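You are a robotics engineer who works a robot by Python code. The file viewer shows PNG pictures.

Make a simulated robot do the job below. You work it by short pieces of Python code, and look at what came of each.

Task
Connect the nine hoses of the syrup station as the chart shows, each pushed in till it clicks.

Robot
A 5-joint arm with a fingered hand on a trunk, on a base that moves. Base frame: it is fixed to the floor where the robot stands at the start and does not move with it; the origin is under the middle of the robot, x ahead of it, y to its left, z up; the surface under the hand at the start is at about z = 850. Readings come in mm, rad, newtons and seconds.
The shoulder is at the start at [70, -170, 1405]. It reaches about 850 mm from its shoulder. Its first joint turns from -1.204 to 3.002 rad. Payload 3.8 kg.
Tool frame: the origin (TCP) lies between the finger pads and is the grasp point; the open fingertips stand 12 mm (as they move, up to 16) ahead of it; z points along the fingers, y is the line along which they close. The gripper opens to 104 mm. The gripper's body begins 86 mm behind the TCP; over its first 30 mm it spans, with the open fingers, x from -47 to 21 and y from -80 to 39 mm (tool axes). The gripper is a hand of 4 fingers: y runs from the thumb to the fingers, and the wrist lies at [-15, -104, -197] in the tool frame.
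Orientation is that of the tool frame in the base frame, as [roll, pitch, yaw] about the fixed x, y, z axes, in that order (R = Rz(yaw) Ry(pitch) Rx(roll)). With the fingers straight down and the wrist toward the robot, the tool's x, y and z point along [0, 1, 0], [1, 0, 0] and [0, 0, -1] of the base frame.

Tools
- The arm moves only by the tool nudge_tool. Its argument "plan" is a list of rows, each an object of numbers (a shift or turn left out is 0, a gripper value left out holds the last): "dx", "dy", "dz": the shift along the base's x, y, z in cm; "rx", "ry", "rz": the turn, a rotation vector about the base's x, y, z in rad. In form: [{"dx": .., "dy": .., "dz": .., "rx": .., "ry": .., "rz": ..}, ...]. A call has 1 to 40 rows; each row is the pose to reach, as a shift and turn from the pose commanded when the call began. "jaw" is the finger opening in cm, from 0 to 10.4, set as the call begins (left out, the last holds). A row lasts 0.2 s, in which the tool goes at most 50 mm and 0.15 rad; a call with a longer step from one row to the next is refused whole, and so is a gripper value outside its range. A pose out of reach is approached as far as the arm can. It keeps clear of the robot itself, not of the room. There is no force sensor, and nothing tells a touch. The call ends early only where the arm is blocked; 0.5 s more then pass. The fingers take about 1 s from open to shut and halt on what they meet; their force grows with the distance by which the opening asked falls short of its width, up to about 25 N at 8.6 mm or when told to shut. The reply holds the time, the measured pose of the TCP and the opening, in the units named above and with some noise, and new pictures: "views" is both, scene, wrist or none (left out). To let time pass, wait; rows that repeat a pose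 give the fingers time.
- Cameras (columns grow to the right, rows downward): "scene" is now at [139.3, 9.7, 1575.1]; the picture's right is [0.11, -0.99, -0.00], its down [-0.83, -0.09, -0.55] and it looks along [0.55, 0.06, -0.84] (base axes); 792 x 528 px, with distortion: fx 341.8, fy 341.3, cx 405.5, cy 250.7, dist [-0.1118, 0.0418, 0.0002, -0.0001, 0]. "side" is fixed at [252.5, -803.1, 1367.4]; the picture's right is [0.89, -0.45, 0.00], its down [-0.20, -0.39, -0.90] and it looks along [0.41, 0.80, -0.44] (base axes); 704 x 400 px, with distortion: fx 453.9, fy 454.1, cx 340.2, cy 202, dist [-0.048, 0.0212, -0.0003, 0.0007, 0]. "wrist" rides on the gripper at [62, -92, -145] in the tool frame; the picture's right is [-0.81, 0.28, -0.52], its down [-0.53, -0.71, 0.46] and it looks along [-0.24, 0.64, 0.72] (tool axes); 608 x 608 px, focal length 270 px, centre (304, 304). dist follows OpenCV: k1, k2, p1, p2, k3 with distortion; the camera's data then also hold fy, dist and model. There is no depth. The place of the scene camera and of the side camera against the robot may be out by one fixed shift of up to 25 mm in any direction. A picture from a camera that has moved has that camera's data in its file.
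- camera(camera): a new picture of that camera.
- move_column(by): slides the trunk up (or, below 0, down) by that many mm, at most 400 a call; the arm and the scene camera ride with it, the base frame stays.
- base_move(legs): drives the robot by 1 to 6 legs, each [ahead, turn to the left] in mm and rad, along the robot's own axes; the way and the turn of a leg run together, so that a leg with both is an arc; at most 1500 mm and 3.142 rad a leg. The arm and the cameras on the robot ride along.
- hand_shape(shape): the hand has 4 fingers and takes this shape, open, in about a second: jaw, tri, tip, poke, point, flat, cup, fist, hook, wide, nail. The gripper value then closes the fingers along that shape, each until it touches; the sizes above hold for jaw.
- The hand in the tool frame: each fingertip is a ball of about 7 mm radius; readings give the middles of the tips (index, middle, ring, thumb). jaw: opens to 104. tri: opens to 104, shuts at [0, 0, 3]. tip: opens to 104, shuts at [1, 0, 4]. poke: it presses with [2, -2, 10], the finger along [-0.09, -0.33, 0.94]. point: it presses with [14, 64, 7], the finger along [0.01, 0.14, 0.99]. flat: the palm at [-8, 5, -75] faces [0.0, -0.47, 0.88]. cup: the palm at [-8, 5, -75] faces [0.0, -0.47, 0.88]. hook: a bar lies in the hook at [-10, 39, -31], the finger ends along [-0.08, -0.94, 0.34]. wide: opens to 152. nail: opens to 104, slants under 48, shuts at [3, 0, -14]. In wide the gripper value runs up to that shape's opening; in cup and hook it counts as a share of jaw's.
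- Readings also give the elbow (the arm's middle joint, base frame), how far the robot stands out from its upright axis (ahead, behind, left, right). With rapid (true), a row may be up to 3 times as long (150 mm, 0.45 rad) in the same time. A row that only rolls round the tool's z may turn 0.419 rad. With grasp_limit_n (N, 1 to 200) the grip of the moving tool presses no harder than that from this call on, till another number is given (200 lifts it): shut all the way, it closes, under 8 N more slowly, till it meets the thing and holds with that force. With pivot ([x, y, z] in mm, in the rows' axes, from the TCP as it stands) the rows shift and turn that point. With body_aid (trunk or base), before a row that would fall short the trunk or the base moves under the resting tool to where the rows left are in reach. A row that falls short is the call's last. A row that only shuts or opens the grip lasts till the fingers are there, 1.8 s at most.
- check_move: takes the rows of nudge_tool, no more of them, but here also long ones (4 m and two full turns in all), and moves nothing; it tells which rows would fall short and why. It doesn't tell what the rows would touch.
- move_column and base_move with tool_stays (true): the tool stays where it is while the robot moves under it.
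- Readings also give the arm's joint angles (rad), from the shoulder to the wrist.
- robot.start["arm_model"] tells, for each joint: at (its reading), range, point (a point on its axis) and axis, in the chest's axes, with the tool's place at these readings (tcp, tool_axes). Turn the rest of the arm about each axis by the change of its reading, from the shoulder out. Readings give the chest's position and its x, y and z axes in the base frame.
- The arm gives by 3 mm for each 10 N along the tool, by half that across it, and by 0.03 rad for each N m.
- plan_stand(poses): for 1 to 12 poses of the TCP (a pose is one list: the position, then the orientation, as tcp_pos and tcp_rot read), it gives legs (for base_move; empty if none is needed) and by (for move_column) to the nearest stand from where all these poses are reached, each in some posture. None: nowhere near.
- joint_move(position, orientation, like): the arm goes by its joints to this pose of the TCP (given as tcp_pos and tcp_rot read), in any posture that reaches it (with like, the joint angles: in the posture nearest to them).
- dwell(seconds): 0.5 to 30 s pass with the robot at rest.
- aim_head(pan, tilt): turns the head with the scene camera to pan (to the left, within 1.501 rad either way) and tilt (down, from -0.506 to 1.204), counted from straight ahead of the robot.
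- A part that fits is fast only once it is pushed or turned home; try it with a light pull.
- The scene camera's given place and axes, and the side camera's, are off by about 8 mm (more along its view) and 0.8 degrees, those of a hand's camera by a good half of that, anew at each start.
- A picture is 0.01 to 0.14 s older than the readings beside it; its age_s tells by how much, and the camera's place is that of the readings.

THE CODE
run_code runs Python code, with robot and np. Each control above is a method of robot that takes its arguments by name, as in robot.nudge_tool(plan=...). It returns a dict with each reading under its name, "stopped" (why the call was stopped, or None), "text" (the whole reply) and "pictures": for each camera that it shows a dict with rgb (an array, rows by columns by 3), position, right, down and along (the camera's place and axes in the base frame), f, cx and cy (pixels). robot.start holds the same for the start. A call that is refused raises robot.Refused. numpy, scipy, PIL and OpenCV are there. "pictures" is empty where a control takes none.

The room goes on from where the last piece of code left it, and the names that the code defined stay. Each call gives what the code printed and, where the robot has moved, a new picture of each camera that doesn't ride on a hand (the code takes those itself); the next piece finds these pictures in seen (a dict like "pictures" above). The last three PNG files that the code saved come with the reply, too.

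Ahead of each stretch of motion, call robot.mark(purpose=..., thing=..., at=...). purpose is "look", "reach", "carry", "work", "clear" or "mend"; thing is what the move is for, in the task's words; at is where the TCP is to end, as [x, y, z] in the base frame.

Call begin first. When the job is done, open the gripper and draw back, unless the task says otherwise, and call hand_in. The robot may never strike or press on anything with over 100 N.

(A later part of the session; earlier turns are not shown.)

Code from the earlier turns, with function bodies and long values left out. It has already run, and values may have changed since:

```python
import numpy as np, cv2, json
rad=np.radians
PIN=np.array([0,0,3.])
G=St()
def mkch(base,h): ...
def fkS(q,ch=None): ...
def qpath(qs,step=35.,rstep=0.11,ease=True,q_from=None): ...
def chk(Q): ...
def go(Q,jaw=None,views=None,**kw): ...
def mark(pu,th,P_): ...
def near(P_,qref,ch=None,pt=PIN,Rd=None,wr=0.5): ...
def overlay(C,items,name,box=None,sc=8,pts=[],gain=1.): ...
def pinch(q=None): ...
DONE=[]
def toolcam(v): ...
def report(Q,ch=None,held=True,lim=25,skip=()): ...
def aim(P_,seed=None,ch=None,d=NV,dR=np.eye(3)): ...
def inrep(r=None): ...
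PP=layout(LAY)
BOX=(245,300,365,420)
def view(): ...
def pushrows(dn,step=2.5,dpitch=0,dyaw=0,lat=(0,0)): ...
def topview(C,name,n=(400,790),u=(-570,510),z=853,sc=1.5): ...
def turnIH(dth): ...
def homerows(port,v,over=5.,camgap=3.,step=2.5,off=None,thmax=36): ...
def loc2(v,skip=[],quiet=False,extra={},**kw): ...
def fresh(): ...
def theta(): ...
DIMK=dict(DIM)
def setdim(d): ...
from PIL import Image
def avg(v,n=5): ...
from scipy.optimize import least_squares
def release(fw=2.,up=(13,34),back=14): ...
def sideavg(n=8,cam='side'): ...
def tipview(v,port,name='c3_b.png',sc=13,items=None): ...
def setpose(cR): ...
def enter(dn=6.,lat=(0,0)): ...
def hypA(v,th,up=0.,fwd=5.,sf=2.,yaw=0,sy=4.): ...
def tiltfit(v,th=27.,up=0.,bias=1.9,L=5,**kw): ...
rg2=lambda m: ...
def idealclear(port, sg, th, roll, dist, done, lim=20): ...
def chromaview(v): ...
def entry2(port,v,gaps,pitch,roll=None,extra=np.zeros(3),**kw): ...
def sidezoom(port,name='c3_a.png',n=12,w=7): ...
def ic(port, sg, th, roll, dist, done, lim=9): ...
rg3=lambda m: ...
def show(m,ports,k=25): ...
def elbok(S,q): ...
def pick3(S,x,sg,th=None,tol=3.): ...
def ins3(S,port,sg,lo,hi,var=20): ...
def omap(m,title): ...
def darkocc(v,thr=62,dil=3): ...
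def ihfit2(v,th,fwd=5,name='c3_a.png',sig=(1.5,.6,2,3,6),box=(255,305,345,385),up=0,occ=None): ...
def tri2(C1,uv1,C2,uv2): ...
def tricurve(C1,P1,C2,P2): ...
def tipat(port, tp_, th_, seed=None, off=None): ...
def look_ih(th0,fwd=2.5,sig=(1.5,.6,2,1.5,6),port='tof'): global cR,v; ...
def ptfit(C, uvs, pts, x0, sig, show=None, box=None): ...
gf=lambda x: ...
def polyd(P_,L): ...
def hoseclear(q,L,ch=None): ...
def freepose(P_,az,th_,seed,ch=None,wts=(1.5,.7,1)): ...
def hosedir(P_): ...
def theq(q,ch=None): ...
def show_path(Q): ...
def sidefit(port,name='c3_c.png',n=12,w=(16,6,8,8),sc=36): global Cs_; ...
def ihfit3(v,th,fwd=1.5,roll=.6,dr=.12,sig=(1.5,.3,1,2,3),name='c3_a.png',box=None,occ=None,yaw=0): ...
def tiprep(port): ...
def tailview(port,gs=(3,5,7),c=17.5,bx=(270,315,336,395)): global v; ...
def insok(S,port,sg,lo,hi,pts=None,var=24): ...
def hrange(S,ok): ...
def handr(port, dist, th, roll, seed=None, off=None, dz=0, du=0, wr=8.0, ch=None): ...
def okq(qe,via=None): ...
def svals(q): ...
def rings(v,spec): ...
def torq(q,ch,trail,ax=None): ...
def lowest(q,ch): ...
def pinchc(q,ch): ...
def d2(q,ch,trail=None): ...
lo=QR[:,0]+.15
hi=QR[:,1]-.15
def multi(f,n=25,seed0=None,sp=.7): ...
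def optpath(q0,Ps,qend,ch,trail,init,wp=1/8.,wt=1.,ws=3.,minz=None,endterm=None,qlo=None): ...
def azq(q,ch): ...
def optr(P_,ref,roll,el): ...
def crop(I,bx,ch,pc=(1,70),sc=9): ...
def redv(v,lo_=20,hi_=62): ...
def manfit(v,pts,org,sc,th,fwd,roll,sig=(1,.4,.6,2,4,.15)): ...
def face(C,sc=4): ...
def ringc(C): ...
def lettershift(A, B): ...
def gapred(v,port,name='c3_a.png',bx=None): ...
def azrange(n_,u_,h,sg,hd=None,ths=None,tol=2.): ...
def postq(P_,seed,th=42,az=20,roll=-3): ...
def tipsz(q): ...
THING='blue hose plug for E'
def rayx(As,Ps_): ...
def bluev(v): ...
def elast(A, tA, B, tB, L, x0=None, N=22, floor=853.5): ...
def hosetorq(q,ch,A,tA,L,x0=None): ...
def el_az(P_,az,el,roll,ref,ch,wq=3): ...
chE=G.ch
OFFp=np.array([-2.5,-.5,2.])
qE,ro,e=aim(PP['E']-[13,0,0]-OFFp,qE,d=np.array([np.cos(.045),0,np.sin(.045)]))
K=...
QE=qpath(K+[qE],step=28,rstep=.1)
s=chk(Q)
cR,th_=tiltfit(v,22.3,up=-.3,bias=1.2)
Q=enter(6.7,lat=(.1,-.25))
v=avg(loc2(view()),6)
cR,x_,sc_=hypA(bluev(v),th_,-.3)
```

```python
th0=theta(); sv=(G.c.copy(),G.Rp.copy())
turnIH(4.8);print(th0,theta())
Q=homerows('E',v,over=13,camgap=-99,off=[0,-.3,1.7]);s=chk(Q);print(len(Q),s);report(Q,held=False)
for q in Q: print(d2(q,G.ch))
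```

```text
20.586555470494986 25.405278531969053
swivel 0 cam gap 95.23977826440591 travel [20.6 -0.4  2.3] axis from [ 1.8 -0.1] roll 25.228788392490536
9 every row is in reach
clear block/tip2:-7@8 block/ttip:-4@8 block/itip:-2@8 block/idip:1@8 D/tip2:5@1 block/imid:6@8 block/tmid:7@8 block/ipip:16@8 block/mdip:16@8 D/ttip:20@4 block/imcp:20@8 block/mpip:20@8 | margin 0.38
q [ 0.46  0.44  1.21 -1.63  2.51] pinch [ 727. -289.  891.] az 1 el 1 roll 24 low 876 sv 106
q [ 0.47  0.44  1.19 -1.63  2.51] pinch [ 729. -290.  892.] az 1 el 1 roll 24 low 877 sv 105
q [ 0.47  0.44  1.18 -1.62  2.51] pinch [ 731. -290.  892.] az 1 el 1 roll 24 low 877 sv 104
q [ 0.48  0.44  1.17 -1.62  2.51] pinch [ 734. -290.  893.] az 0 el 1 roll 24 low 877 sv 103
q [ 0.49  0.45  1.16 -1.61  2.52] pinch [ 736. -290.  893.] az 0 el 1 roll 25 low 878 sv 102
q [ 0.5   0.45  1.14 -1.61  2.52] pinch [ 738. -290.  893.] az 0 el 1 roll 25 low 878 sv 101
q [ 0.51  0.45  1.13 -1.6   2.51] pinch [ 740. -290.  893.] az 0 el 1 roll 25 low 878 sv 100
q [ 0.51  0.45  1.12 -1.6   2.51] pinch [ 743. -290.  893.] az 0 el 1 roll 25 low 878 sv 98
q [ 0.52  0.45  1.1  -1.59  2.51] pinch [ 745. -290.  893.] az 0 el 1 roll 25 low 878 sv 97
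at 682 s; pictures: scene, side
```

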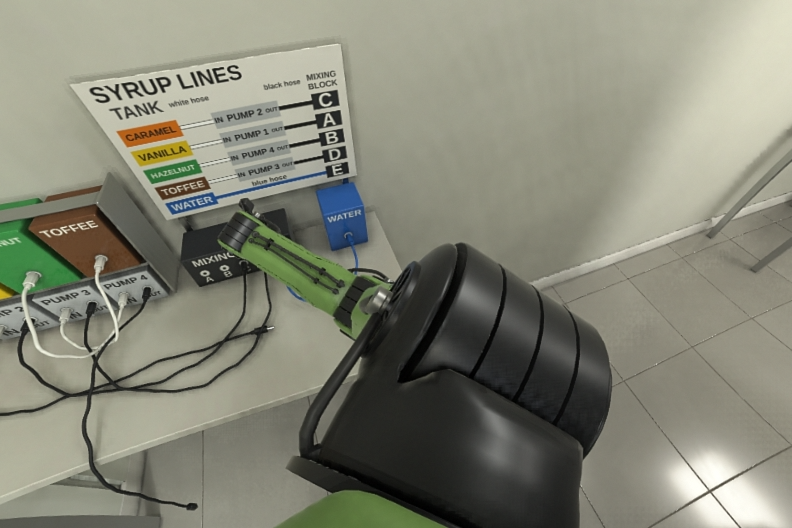

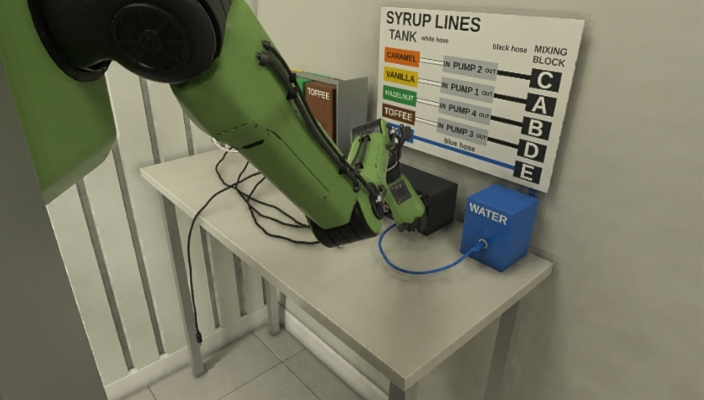

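```python
mark('work',THING,fkS(Q[-1])[0]);r=go(Q[:4],grasp_limit_n=13);r=go(np.vstack([Q[3:4],Q[4:]]),grasp_limit_n=24,views='wrist');v=avg(loc2(view()),5)
print(np.array(r['fingertips']).round(1));I=v['avg'];Image.fromarray(cv2.resize(((I[290:480,215:365]/255)**.7*330).clip(0,255).astype(np.uint8),None,fx=6,fy=6,interpolation=cv2.INTER_CUBIC)).save('c3_a.png')
```

```text
t 682.8 stop None pinch [ 726.  -290.9  893.2] err [-7.4 -1.3  0.7] [-0.03 -0.3  -0.19] gap 8.1 dq [-0.026 -0.003  0.027 -0.002  0.016] base [  24.6 -389.3] 48.02 1335.0
t 684.3 stop None pinch [ 734.3 -290.1  896.3] err [-10.6  -0.4   3.1] [ 0.02 -0.57 -0.05] gap 8.0 dq [-0.037 -0.003  0.042 -0.004  0.021] base [  24.6 -389.3] 48.02 1335.0
marks  maxres 0.0 d [0. 0. 0. 0. 0. 0.] pinch [ 734.3 -290.9  895.7] off [-10.7  -1.2   2.4]
[[  3.7   9.6 -14.4]
 [ -8.1  -1.7 -58.7]
 [-25.8  -5.3 -64.6]
 [  1.1 -14.  -15.1]]
at 684 s; pictures: scene, side, c3_a.png
```

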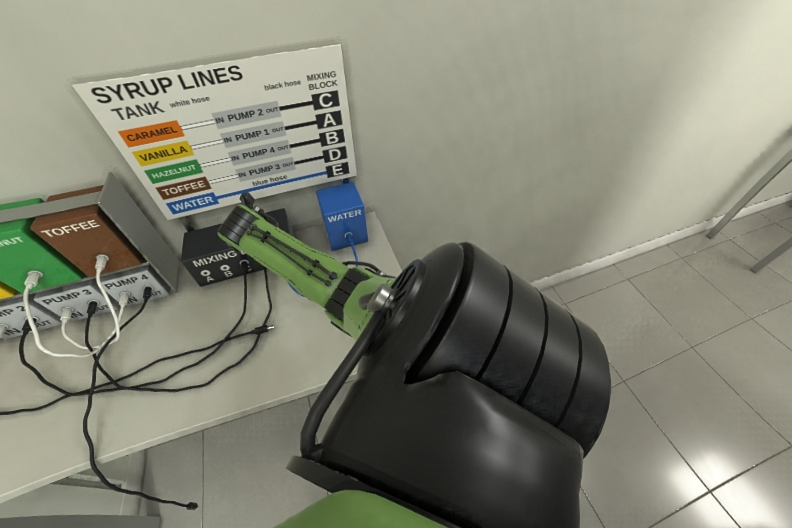

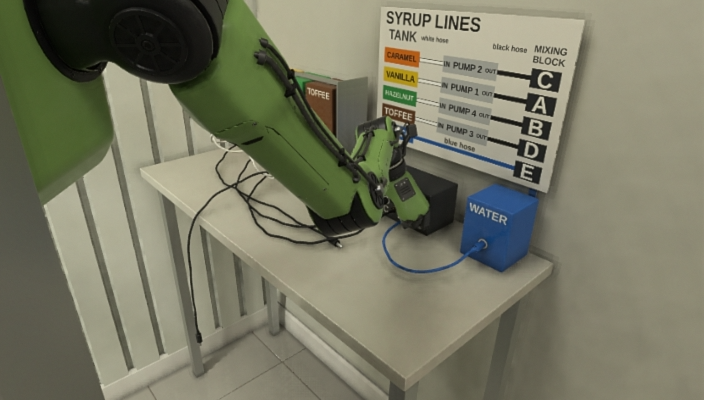

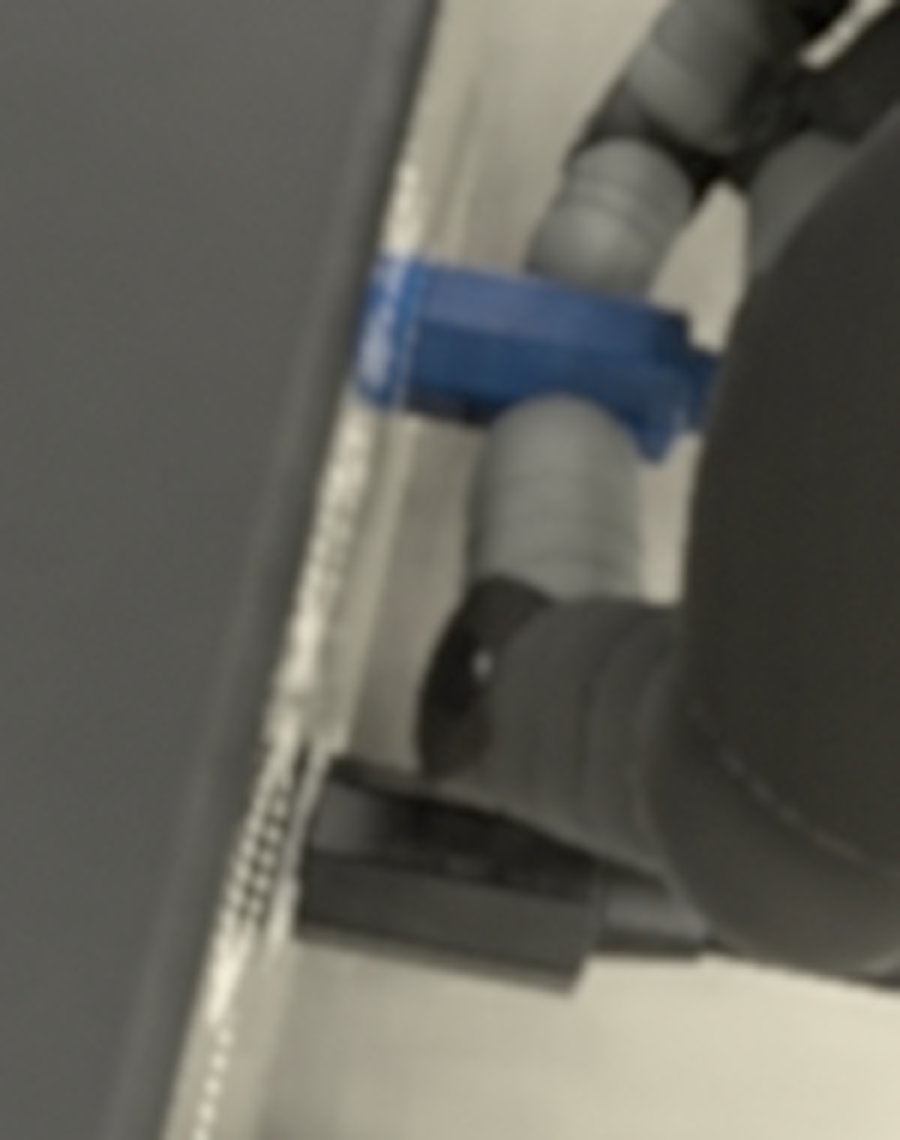

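```python
Q=pushrows(-16,step=5.4);print(chk(Q))
mark('work',THING,fkS(Q[-1])[0]);r=go(Q,grasp_limit_n=18,views='wrist');v=avg(loc2(view()),3)
print(np.array(r['fingertips']).round(1));I=v['avg'];Image.fromarray(cv2.resize(((I[290:480,215:365]/255)**.7*330).clip(0,255).astype(np.uint8),None,fx=6,fy=6,interpolation=cv2.INTER_CUBIC)).save('c3_a.png')
```

```text
every row is in reach
t 685.3 stop None pinch [ 729.3 -290.3  894.1] err [ 0.6 -0.5  0.9] [ 0.41 -0.85  0.03] gap 7.2 dq [-0.017  0.     0.014  0.016  0.012] base [  24.6 -389.3] 48.02 1335.0
marks  maxres 0.0 d [0. 0. 0. 0. 0. 0.] pinch [ 729.3 -290.8  894.5] off [ 0.4 -1.1  1.2]
[[  5.9  10.  -12.5]
 [ -8.1  -1.7 -58.7]
 [-25.8  -5.3 -64.6]
 [  4.8 -15.2 -14.8]]
at 685 s; pictures: scene, side, c3_a.png
```

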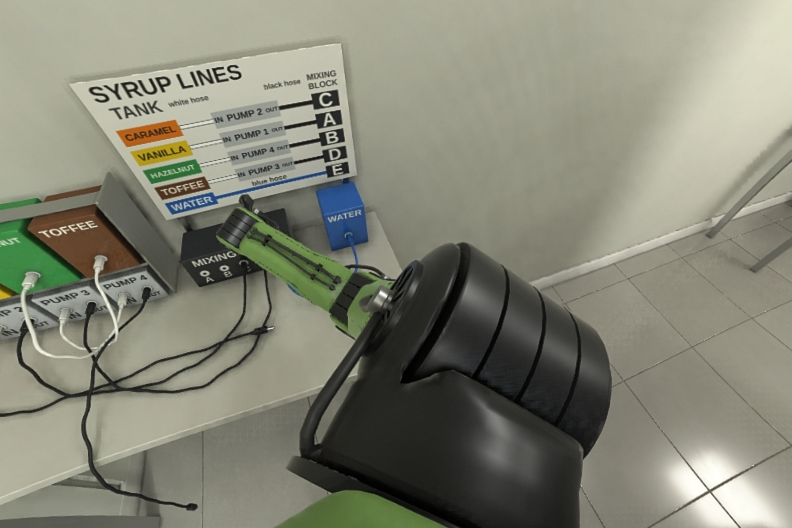

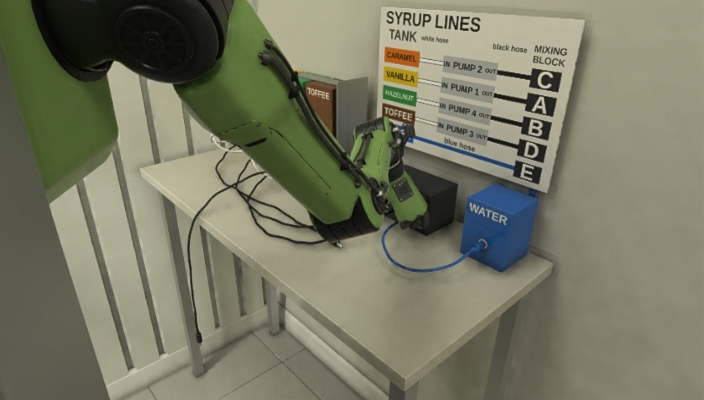

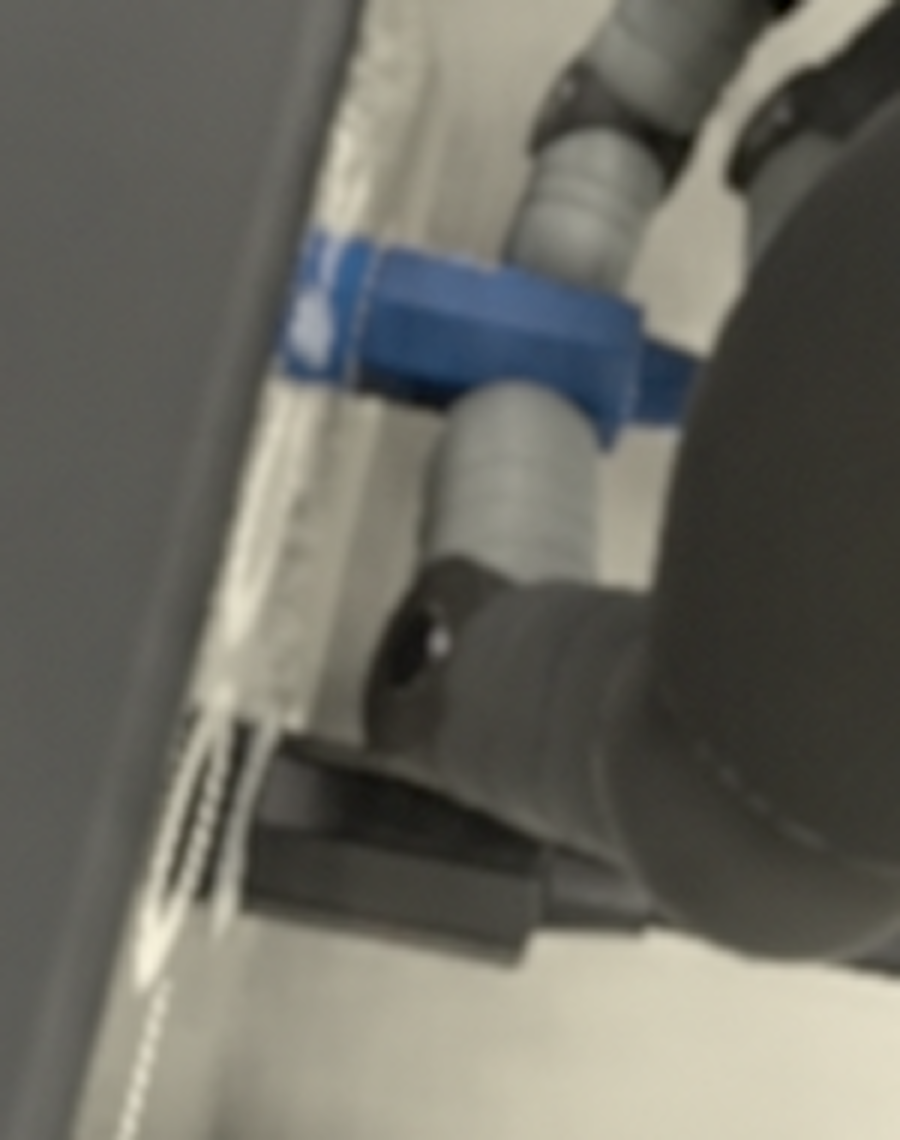

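```python
DONE.append('E')
for sg,ths in ((-1,(36,44,51)),(1,(22,28,34))):
    for th_ in ths:
        print(sg,th_,[(ro,idealclear('B',sg,th_,ro*sg,18,['A','C'],lim=9)[:3]) for ro in (18,24,30,38,50)])
Cs_=sideavg(3,'scene');Cd_=sideavg(3)
a_=cv2.resize(Cs_['rgb'][270:528,0:290],None,fx=4,fy=4,interpolation=cv2.INTER_CUBIC);b_=cv2.resize(Cd_['rgb'][120:378,160:350],None,fx=4,fy=4,interpolation=cv2.INTER_CUBIC)
Image.fromarray(np.hstack([a_,b_])).save('c3_b.png')
```

```text
-1 36 [(18, [(-7, 'A', 'imid'), (-4, 'block', 'rpip'), (0, 'C', 'tip2')]), (24, [(-8, 'A', 'imid'), (-4, 'block', 'rpip'), (3, 'C', 'tip2')]), (30, [(-8, 'A', 'imid'), (-4, 'block', 'rpip'), (7, 'C', 'tip2')]), (38, [(-11, 'A', 'mpip'), (-4, 'block', 'rpip')]), (50, [(-10, 'A', 'rpip'), (-4, 'block', 'rpip')])]
-1 44 [(18, [(-6, 'A', 'imid'), (0, 'C', 'tip2'), (2, 'block', 'rpip')]), (24, [(-7, 'A', 'ipip'), (2, 'block', 'rpip'), (3, 'C', 'tip2')]), (30, [(-10, 'A', 'ipip'), (2, 'block', 'rpip'), (6, 'C', 'tip2')]), (38, [(-11, 'A', 'mpip'), (2, 'block', 'rpip')]), (50, [(-8, 'A', 'rpip'), (2, 'block', 'rpip')])]
-1 51 [(18, [(-6, 'A', 'ipip'), (-1, 'C', 'tip2'), (7, 'block', 'rpip')]), (24, [(-10, 'A', 'ipip'), (3, 'C', 'tip2'), (7, 'block', 'rpip')]), (30, [(-10, 'A', 'ipip'), (6, 'C', 'tip2'), (7, 'block', 'rpip')]), (38, [(-11, 'A', 'mpip'), (7, 'block', 'rpip')]), (50, [(-8, 'A', 'rpip'), (7, 'block', 'rpip')])]
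1 22 [(18, [(-6, 'C', 'imid'), (1, 'A', 'tip2'), (7, 'block', 'tip2')]), (24, [(-9, 'C', 'imid'), (5, 'A', 'tip2'), (7, 'block', 'tip2')]), (30, [(-10, 'C', 'imid'), (7, 'block', 'tip2'), (8, 'A', 'tip2')]), (38, [(-8, 'C', 'ipip'), (7, 'block', 'tip2')]), (50, [(-3, 'C', 'ipip'), (7, 'block', 'tip2')])]
1 28 [(18, [(-7, 'C', 'imid'), (2, 'A', 'tip2'), (7, 'block', 'tip2')]), (24, [(-9, 'C', 'imid'), (5, 'A', 'tip2'), (7, 'block', 'tip2')]), (30, [(-9, 'C', 'imid'), (7, 'block', 'tip2'), (9, 'A', 'tip2')]), (38, [(-6, 'C', 'ipip'), (7, 'block', 'tip2')]), (50, [(-1, 'C', 'ipip'), (7, 'block', 'tip2')])]
1 34 [(18, [(-6, 'C', 'imid'), (2, 'A', 'tip2'), (8, 'block', 'tip2')]), (24, [(-8, 'C', 'imid'), (5, 'A', 'tip2'), (8, 'block', 'tip2')]), (30, [(-7, 'C', 'imid'), (8, 'block', 'tip2'), (9, 'A', 'tip2')]), (38, [(-6, 'C', 'ipip'), (8, 'block', 'tip2')]), (50, [(1, 'C', 'ipip'), (8, 'block', 'tip2')])]
at 685 s; pictures: c3_b.png
```

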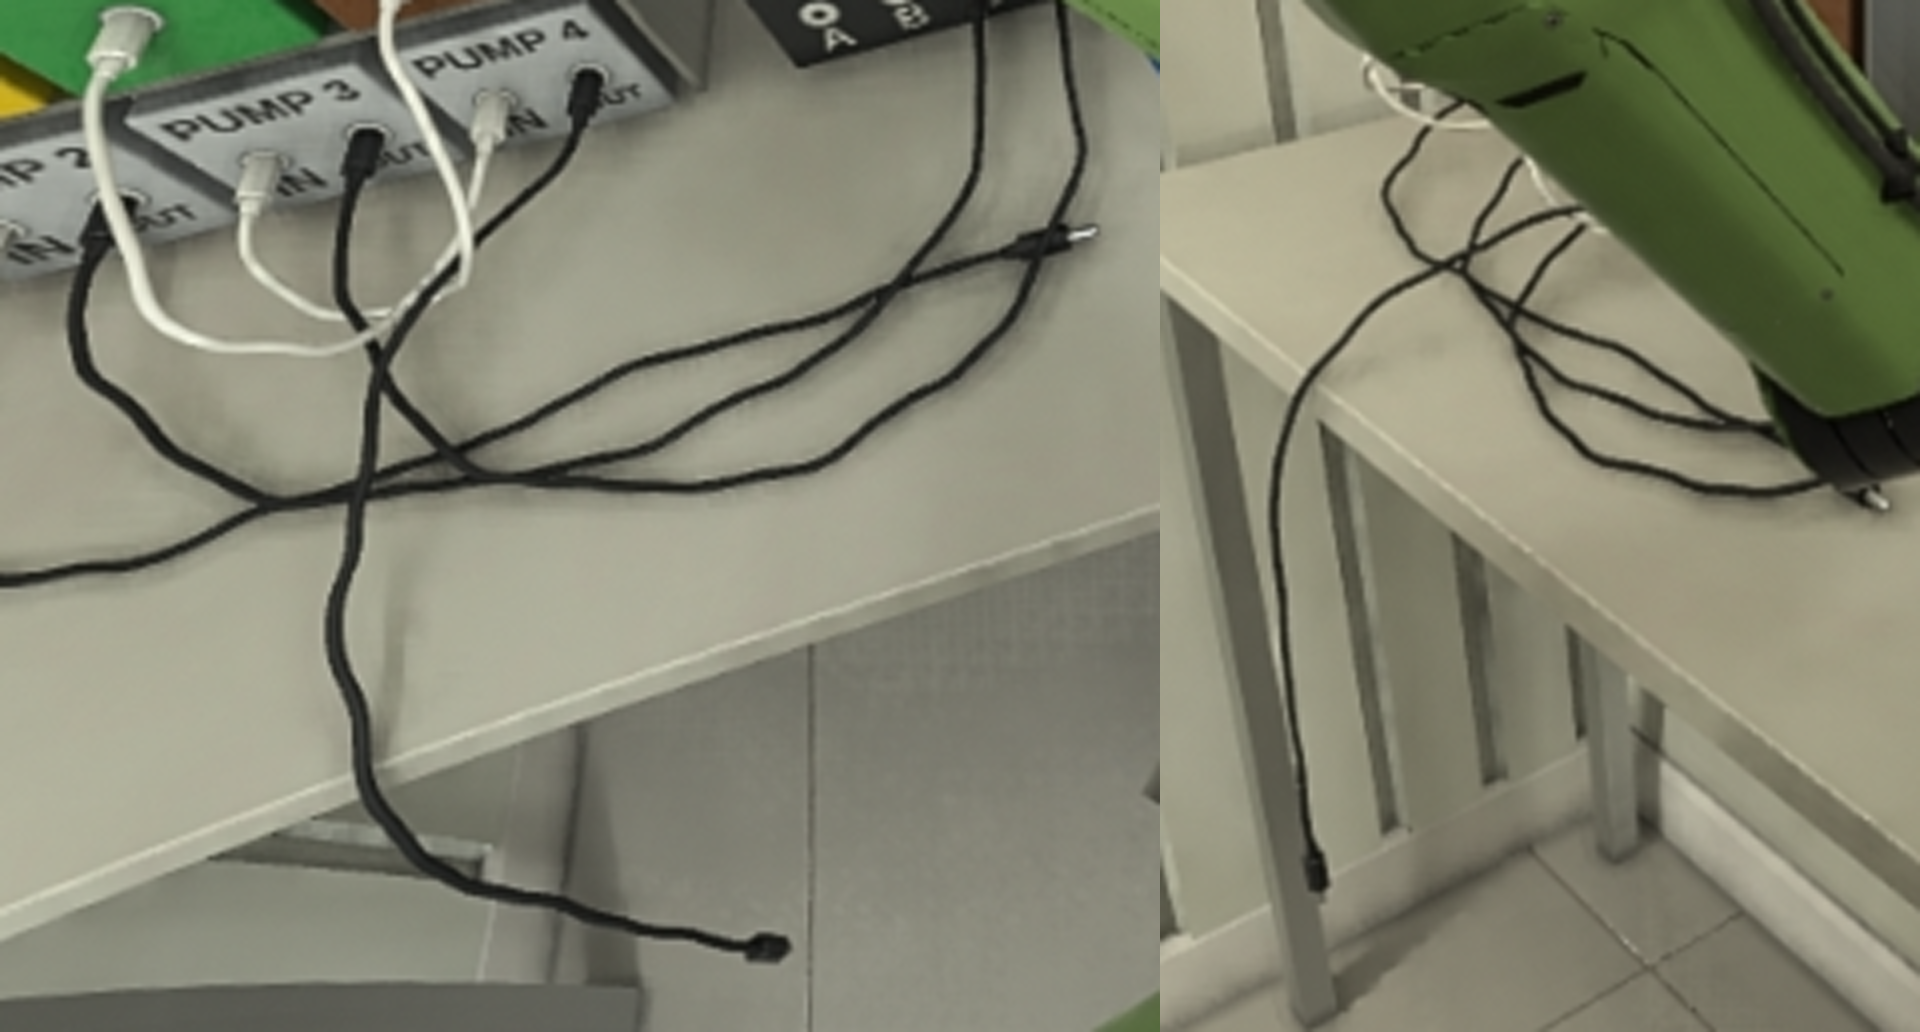

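```python
ps=[(480,243),(425,303),(385,360),(372,430),(355,520),(340,590),(335,650),(358,720),(362,780),(400,845),(470,885),(600,915),(768,947)]
pd=[(1640,215),(1580,210),(1530,222),(1470,255),(1420,280),(1375,307),(1335,350),(1300,390),(1280,450),(1275,530),(1285,660),(1300,780),(1316,870),(1320,895)]
P1=np.array(ps,float)/4+[0,270]-.375;P2=(np.array(pd,float)-[1160,0])/4+[160,120]-.375
K4H=tricurve(Cs_,P1,Cd_,P2);print(K4H.round(1));print(np.cumsum(np.linalg.norm(np.diff(np.vstack([[736,27,895],[713,27,895],K4H[:,:3]]),axis=0),axis=1)).round())
Image.fromarray(topview(Cs_,None,n=(400,780),u=(-330,330),sc=2.4,z=854)).save('c3_b.png')
```

```text
[[627.4  53.9 916.8   8.6]
 [605.4  75.5 915.9   0.4]
 [580.1  89.1 914.6   0.5]
 [545.9  90.1 910.6   0.3]
 [509.   96.8 898.6   0.1]
 [482.1 102.8 889.    0.7]
 [459.3 104.5 880.8   0. ]
 [431.2  98.5 866.4   0. ]
 [412.6 105.1 846.9   0.7]
 [393.5 110.2 809.1   0.5]
 [381.8 109.9 760.    0.1]
 [368.5  94.3 683.9   0.1]
 [364.6  96.7 505.5   0.1]]
[ 23. 115. 146. 175. 209. 249. 278. 302. 334. 362. 405. 455. 534. 713.]
at 685 s; pictures: c3_b.png
```

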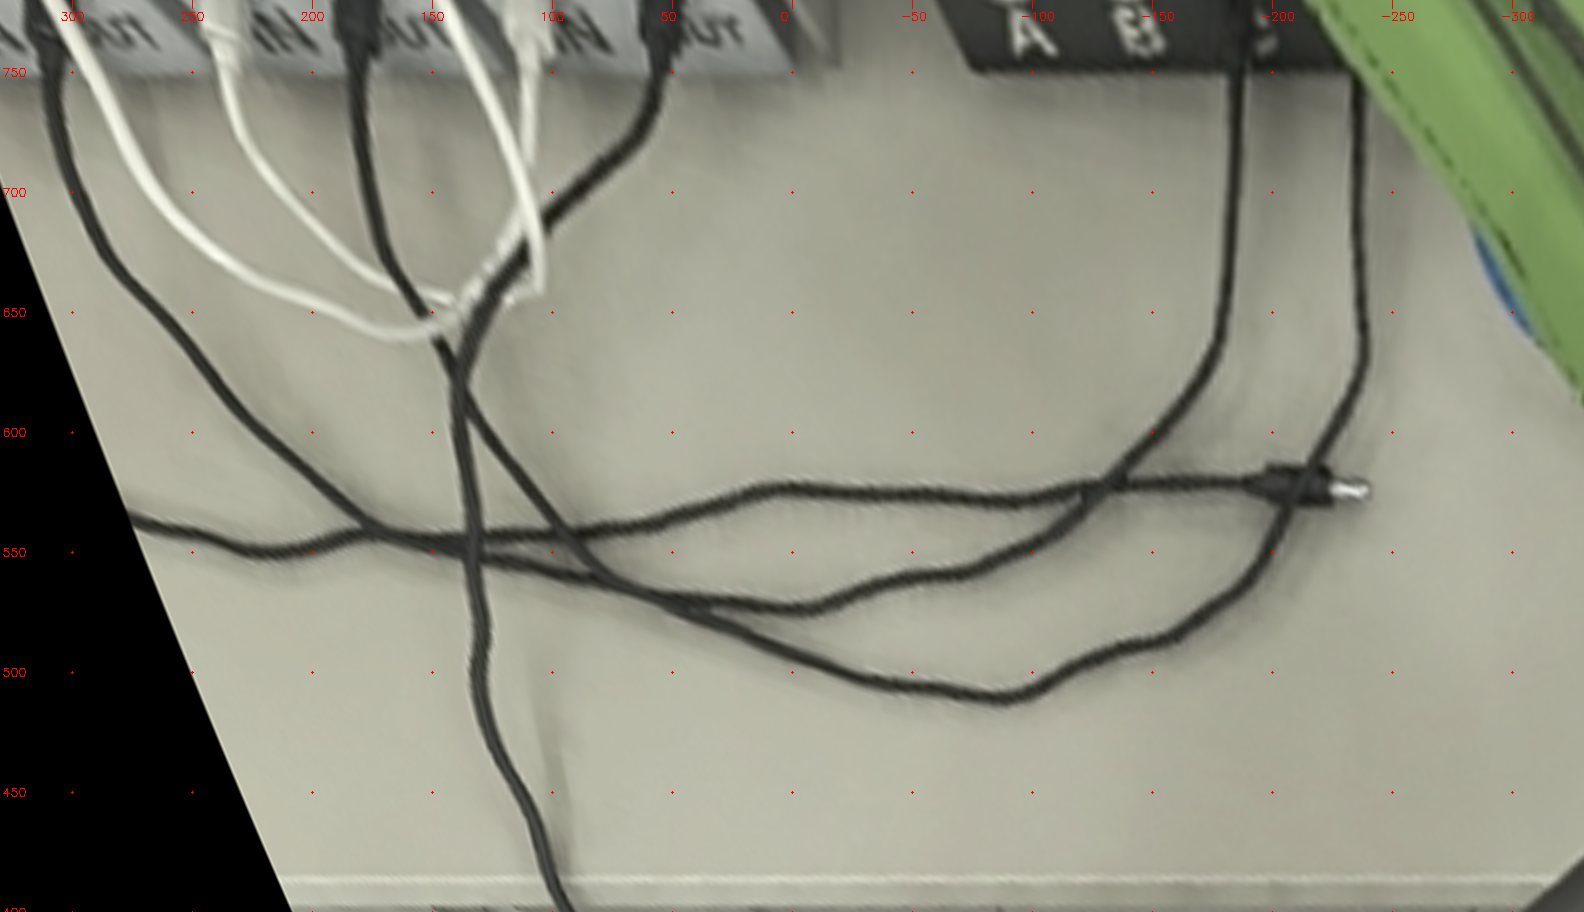

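```python
def ringq(P_,thaz,ref,ch=None,wq=2.,tilt=35,wa=12.,wro=10.,minz=None):
    ch=ch or G.ch
    def f(q):
        p_,R=fkS(q,ch);t=-R[:,1];az=np.degrees(np.arctan2(t[1],t[0]));tl=np.degrees(np.arccos(-R[2,2]))
        return np.r_[(p_+R@PIN-P_)/3,(q-ref)*wq,((az-thaz+180)%360-180)/wa,np.degrees(np.arcsin(t[2]))/wro,max(0,tl-tilt)/6,max(0,45-svals(q))/4]
    return least_squares(f,np.clip(ref,lo+.01,hi-.01),bounds=(lo,hi)).x
def d3(q,ch=None):
    ch=ch or G.ch;p_,R=fkS(q,ch);t=-R[:,1]
    return 'q %s pinch %s thumb az %d up %d tilt %d (toward %d) low %d sv %d'%(q.round(2),(p_+R@PIN).round(),np.degrees(np.arctan2(t[1],t[0])),np.degrees(np.arcsin(t[2])),np.degrees(np.arccos(-R[2,2])),np.degrees(np.arctan2(R[1,2],R[0,2])),lowest(q,ch),svals(q))
WP=[((470,103,920),105),((470,103,873),105),((455,-80,878),115),((455,-270,885),130),((470,-350,980),145),((490,-400,1080),155),((505,-340,960),170),((510,-300,862),180)]
for hd in (48,70,104):
    ch=mkch([24.6,-389.3,rad(hd)],1335);q=np.array([.9,.3,1.2,-1.3,2.2]) if hd<90 else np.array([.4,.45,1.3,-1.5,2.5]);print(hd)
    for P_,a_ in WP:
        q=ringq(np.array(P_,float),a_,q,ch,wq=1.);print('  ',d3(q,ch))
```

```text
48
   q [ 0.94 -0.22  0.59 -1.52  2.37] pinch [470. 102. 920.] thumb az 98 up 42 tilt 43 (toward 107) low 897 sv 43
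   q [ 0.85 -0.21  0.58 -1.32  2.32] pinch [469. 101. 874.] thumb az 103 up 47 tilt 47 (toward 104) low 849 sv 42
   q [ 0.84 -0.04  0.57 -1.86  0.94] pinch [460. -74. 870.] thumb az 154 up 49 tilt 56 (toward -167) low 843 sv 36
   q [ 0.71  0.16  0.5  -1.86 -0.13] pinch [ 491. -247.  827.] thumb az -140 up 73 tilt 73 (toward -131) low 782 sv 31
   q [ 0.75  0.31  0.5  -1.86 -0.4 ] pinch [ 568. -315.  858.] thumb az -125 up 72 tilt 72 (toward -125) low 815 sv 39
   q [ 0.88  0.5   0.5  -1.86 -0.5 ] pinch [ 661. -371.  934.] thumb az -139 up 65 tilt 66 (toward -126) low 896 sv 51
   q [ 0.78  0.33  0.5  -1.86 -0.42] pinch [ 582. -313.  870.] thumb az -124 up 70 tilt 70 (toward -124) low 828 sv 39
   q [ 0.72  0.25  0.5  -1.86 -0.18] pinch [ 530. -291.  835.] thumb az -149 up 73 tilt 74 (toward -131) low 791 sv 35
70
   q [ 0.93  0.12  0.65 -1.85  2.41] pinch [470. 103. 920.] thumb az 101 up 22 tilt 23 (toward 120) low 907 sv 44
   q [ 0.85  0.12  0.64 -1.68  2.44] pinch [470. 103. 873.] thumb az 102 up 25 tilt 26 (toward 111) low 858 sv 44
   q [ 0.79  0.26  0.5  -1.86  0.23] pinch [468. -67. 857.] thumb az -165 up 60 tilt 66 (toward -125) low 820 sv 36
   q [ 0.52  0.4   0.5  -1.86 -0.28] pinch [ 501. -251.  805.] thumb az -171 up 80 tilt 85 (toward -110) low 752 sv 44
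   q [ 0.46  0.57  0.5  -1.86 -0.51] pinch [ 575. -337.  840.] thumb az 161 up 83 tilt 90 (toward -106) low 785 sv 57
   q [ 0.47  0.81  0.5  -1.86 -0.52] pinch [ 668. -410.  923.] thumb az 158 up 72 tilt 89 (toward -112) low 869 sv 80
   q [ 0.5   0.6   0.5  -1.86 -0.48] pinch [ 592. -327.  853.] thumb az 174 up 80 tilt 87 (toward -108) low 800 sv 59
   q [ 0.5   0.48  0.5  -1.86 -0.35] pinch [ 539. -291.  820.] thumb az 175 up 80 tilt 87 (toward -109) low 766 sv 50
104
   q [ 0.02  0.72  1.61 -1.86  2.85] pinch [470. 103. 920.] thumb az 129 up 9 tilt 37 (toward 52) low 905 sv 127
   q [ 0.17  0.63  1.31 -1.86  2.85] pinch [470. 103. 873.] thumb az 118 up 7 tilt 29 (toward 41) low 863 sv 115
   q [-0.6   0.79  2.01 -1.86  2.85] pinch [455. -80. 877.] thumb az 146 up -5 tilt 26 (toward 45) low 868 sv 110
   q [-1.    0.74  2.13 -1.86  2.85] pinch [ 456. -259.  863.] thumb az 150 up -14 tilt 17 (toward 0) low 848 sv 105
   q [-1.    0.7   1.97 -1.86  2.85] pinch [ 491. -303.  848.] thumb az 145 up -22 tilt 23 (toward -17) low 829 sv 118
   q [-1.    0.73  1.62 -1.86  2.85] pinch [ 592. -371.  863.] thumb az 140 up -41 tilt 42 (toward -30) low 833 sv 126
   q [-1.    0.75  1.87 -1.86  2.85] pinch [ 532. -307.  855.] thumb az 145 up -28 tilt 29 (toward -19) low 832 sv 120
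   q [-1.    0.8   1.94 -1.86  1.89] pinch [ 510. -299.  858.] thumb az -166 up -13 tilt 43 (toward -61) low 844 sv 112
at 685 s; pictures: none, as the robot has not moved
```

```python
import inspect
Qr=release(fw=3,up=(11,30),back=16)
report(Qr,held=False,skip=('E',));print(chk(Qr));
for q in Qr: print(d3(q))
v=fresh() if False else None
Cs=sideavg(4);Cc=sideavg(4,'scene')
Image.fromarray(Cs['rgb']).resize((1408,800),Image.BICUBIC).save('c3_side.png')
Image.fromarray(Cc['rgb']).resize((1584,1056),Image.BICUBIC).save('c3_scene.png')
```

```text
clear block/tip2:6@0 D/tip2:6@0 block/ttip:9@0 block/itip:11@1 block/idip:14@0 block/imid:19@1 D/ttip:20@0 block/tmid:20@1 | margin 0.23
every row is in reach
q [ 0.48  0.44  1.18 -1.63  2.52] pinch [ 732. -290.  893.] thumb az 83 up 25 tilt 33 (toward 38) low 878 sv 104
q [ 0.48  0.44  1.18 -1.63  2.52] pinch [ 732. -290.  893.] thumb az 83 up 25 tilt 33 (toward 38) low 878 sv 104
q [ 0.46  0.46  1.24 -1.67  2.53] pinch [ 729. -294.  904.] thumb az 83 up 24 tilt 33 (toward 37) low 890 sv 108
q [ 0.45  0.46  1.3  -1.73  2.53] pinch [ 722. -295.  915.] thumb az 83 up 23 tilt 32 (toward 37) low 900 sv 113
q [ 0.43  0.46  1.37 -1.78  2.54] pinch [ 713. -295.  924.] thumb az 83 up 23 tilt 32 (toward 36) low 910 sv 118
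at 685 s; pictures: scene, side, c3_side.png, c3_scene.png
```

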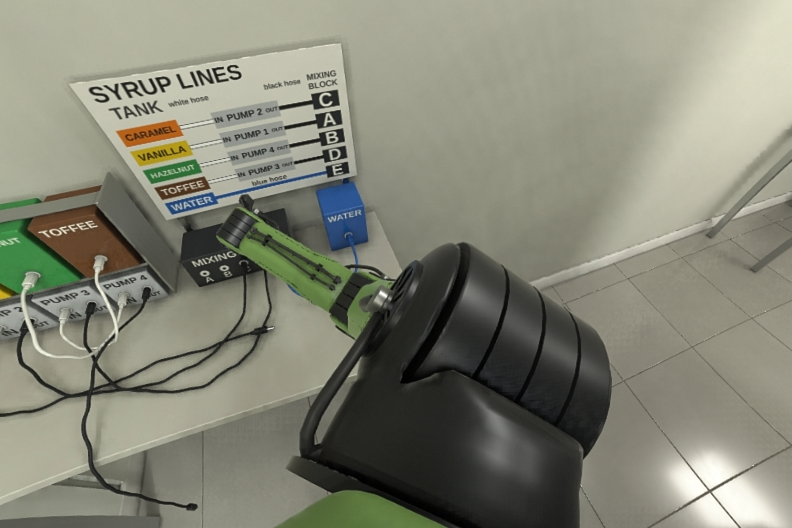

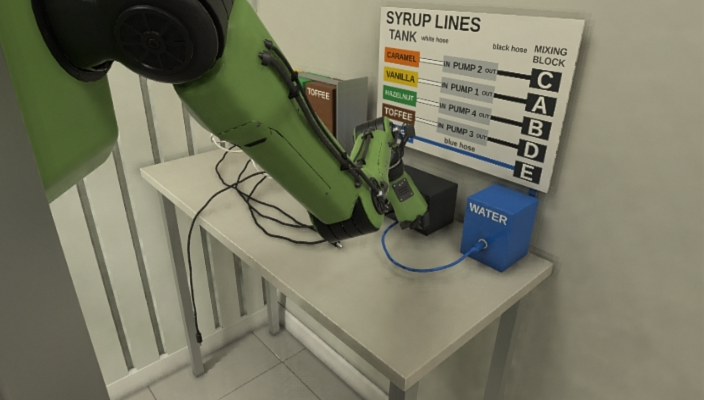

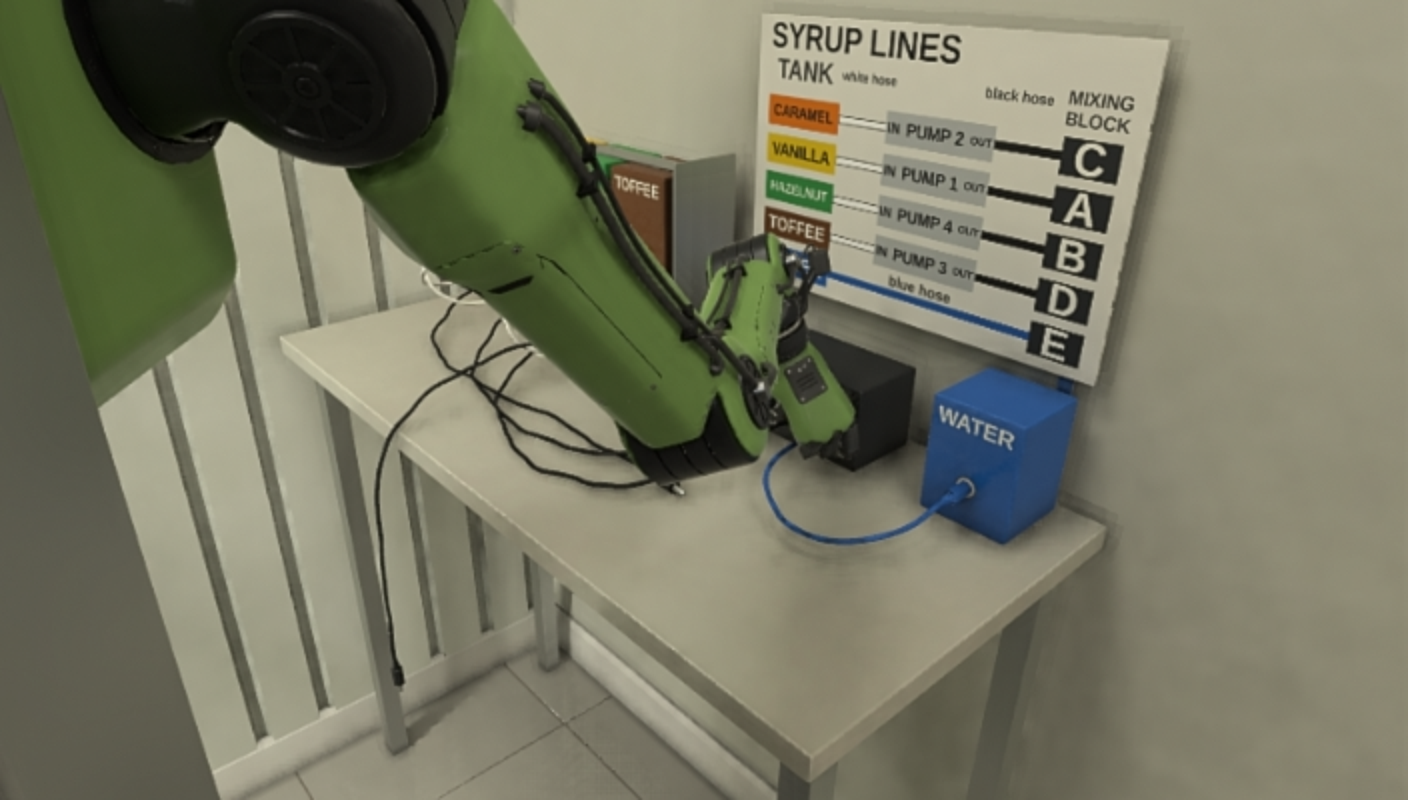

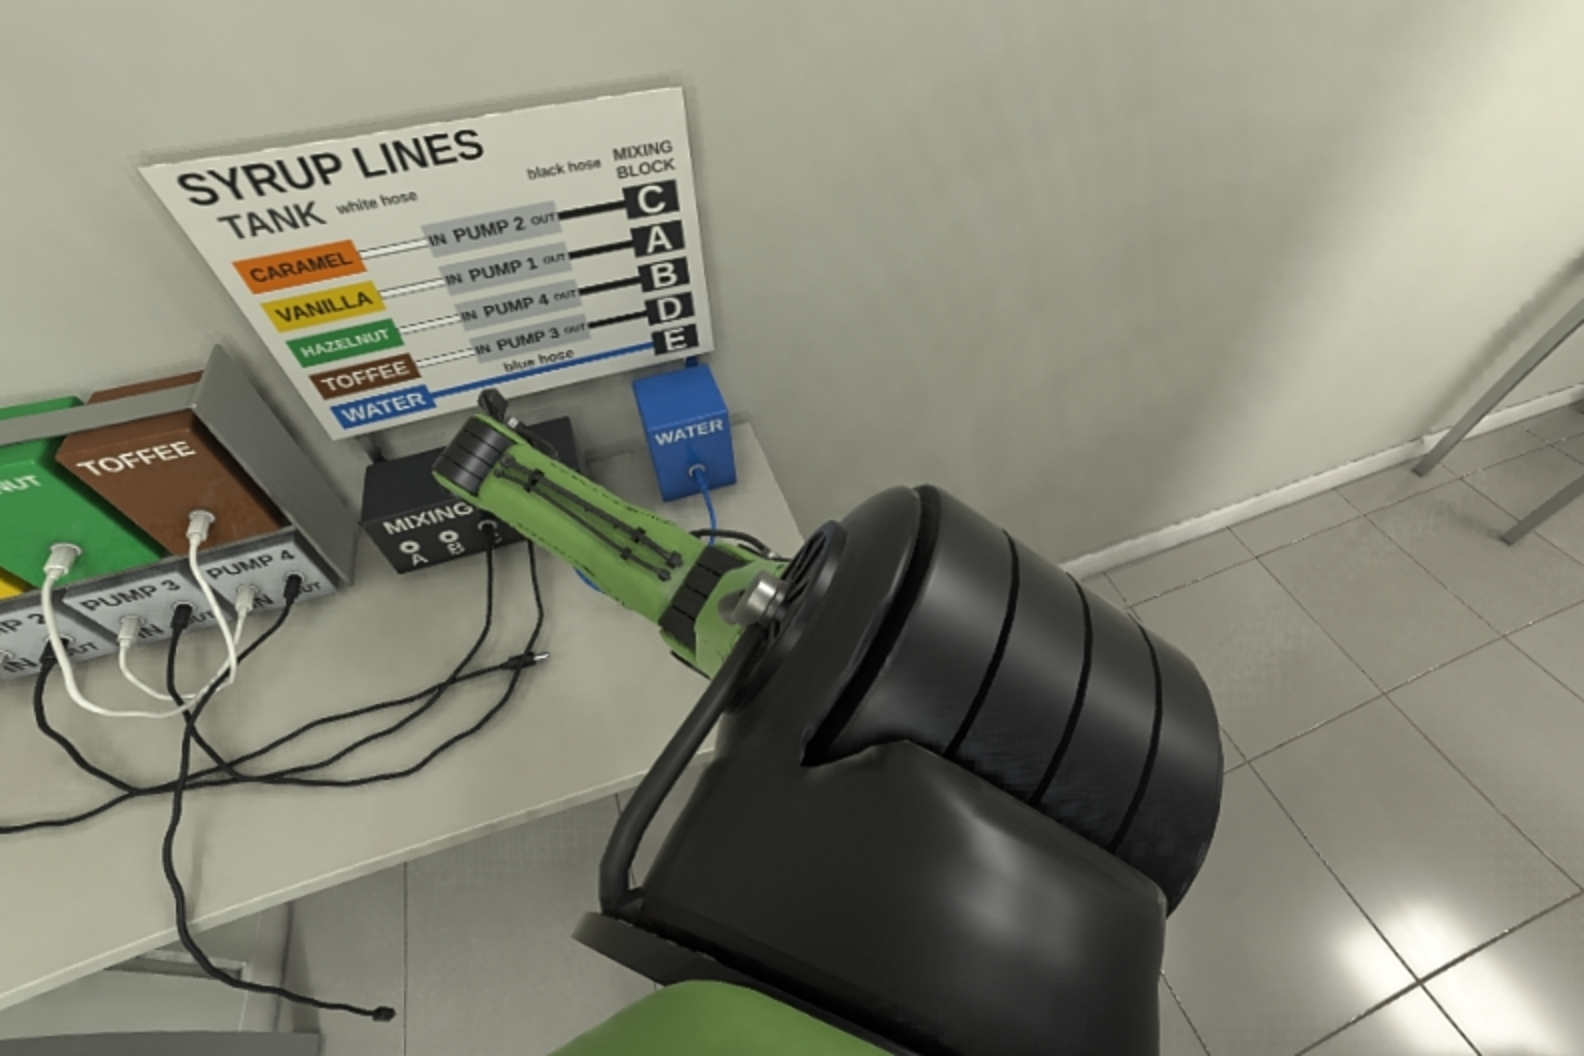

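```python
qa=near(pinch(Qr[-1])+[-35,0,45],Qr[-1],wr=2)
Qr2=Qr[:2]+list(qpath([Qr[2],Qr[4],qa],step=20,q_from=Qr[1],ease=False))
report(Qr2,held=False,skip=('E',));print(chk(Qr2))
mark('clear','blue hose at E',pinch(qa))
r=go(Qr2,jaw=2.3,grasp_limit_n=200,views='wrist')
Image.fromarray(r['pictures']['wrist']['rgb']).resize((1216,1216),Image.BICUBIC).save('c3_w.png')
setdim(DIMK)
```

```text
clear block/tip2:6@0 D/tip2:6@0 block/ttip:9@0 block/itip:11@1 block/idip:14@0 block/imid:19@1 D/ttip:20@0 block/tmid:20@1 | margin 0.04
every row is in reach
t 687.3 stop None pinch [ 674.8 -295.8  971.1] err [-3.1 -0.4  1.9] [ 0.45 -0.43 -0.08] gap 22.9 dq [-0.017 -0.002  0.017  0.007  0.015] base [  24.6 -389.3] 48.02 1335.0
at 687 s; pictures: scene, side, c3_w.png
```

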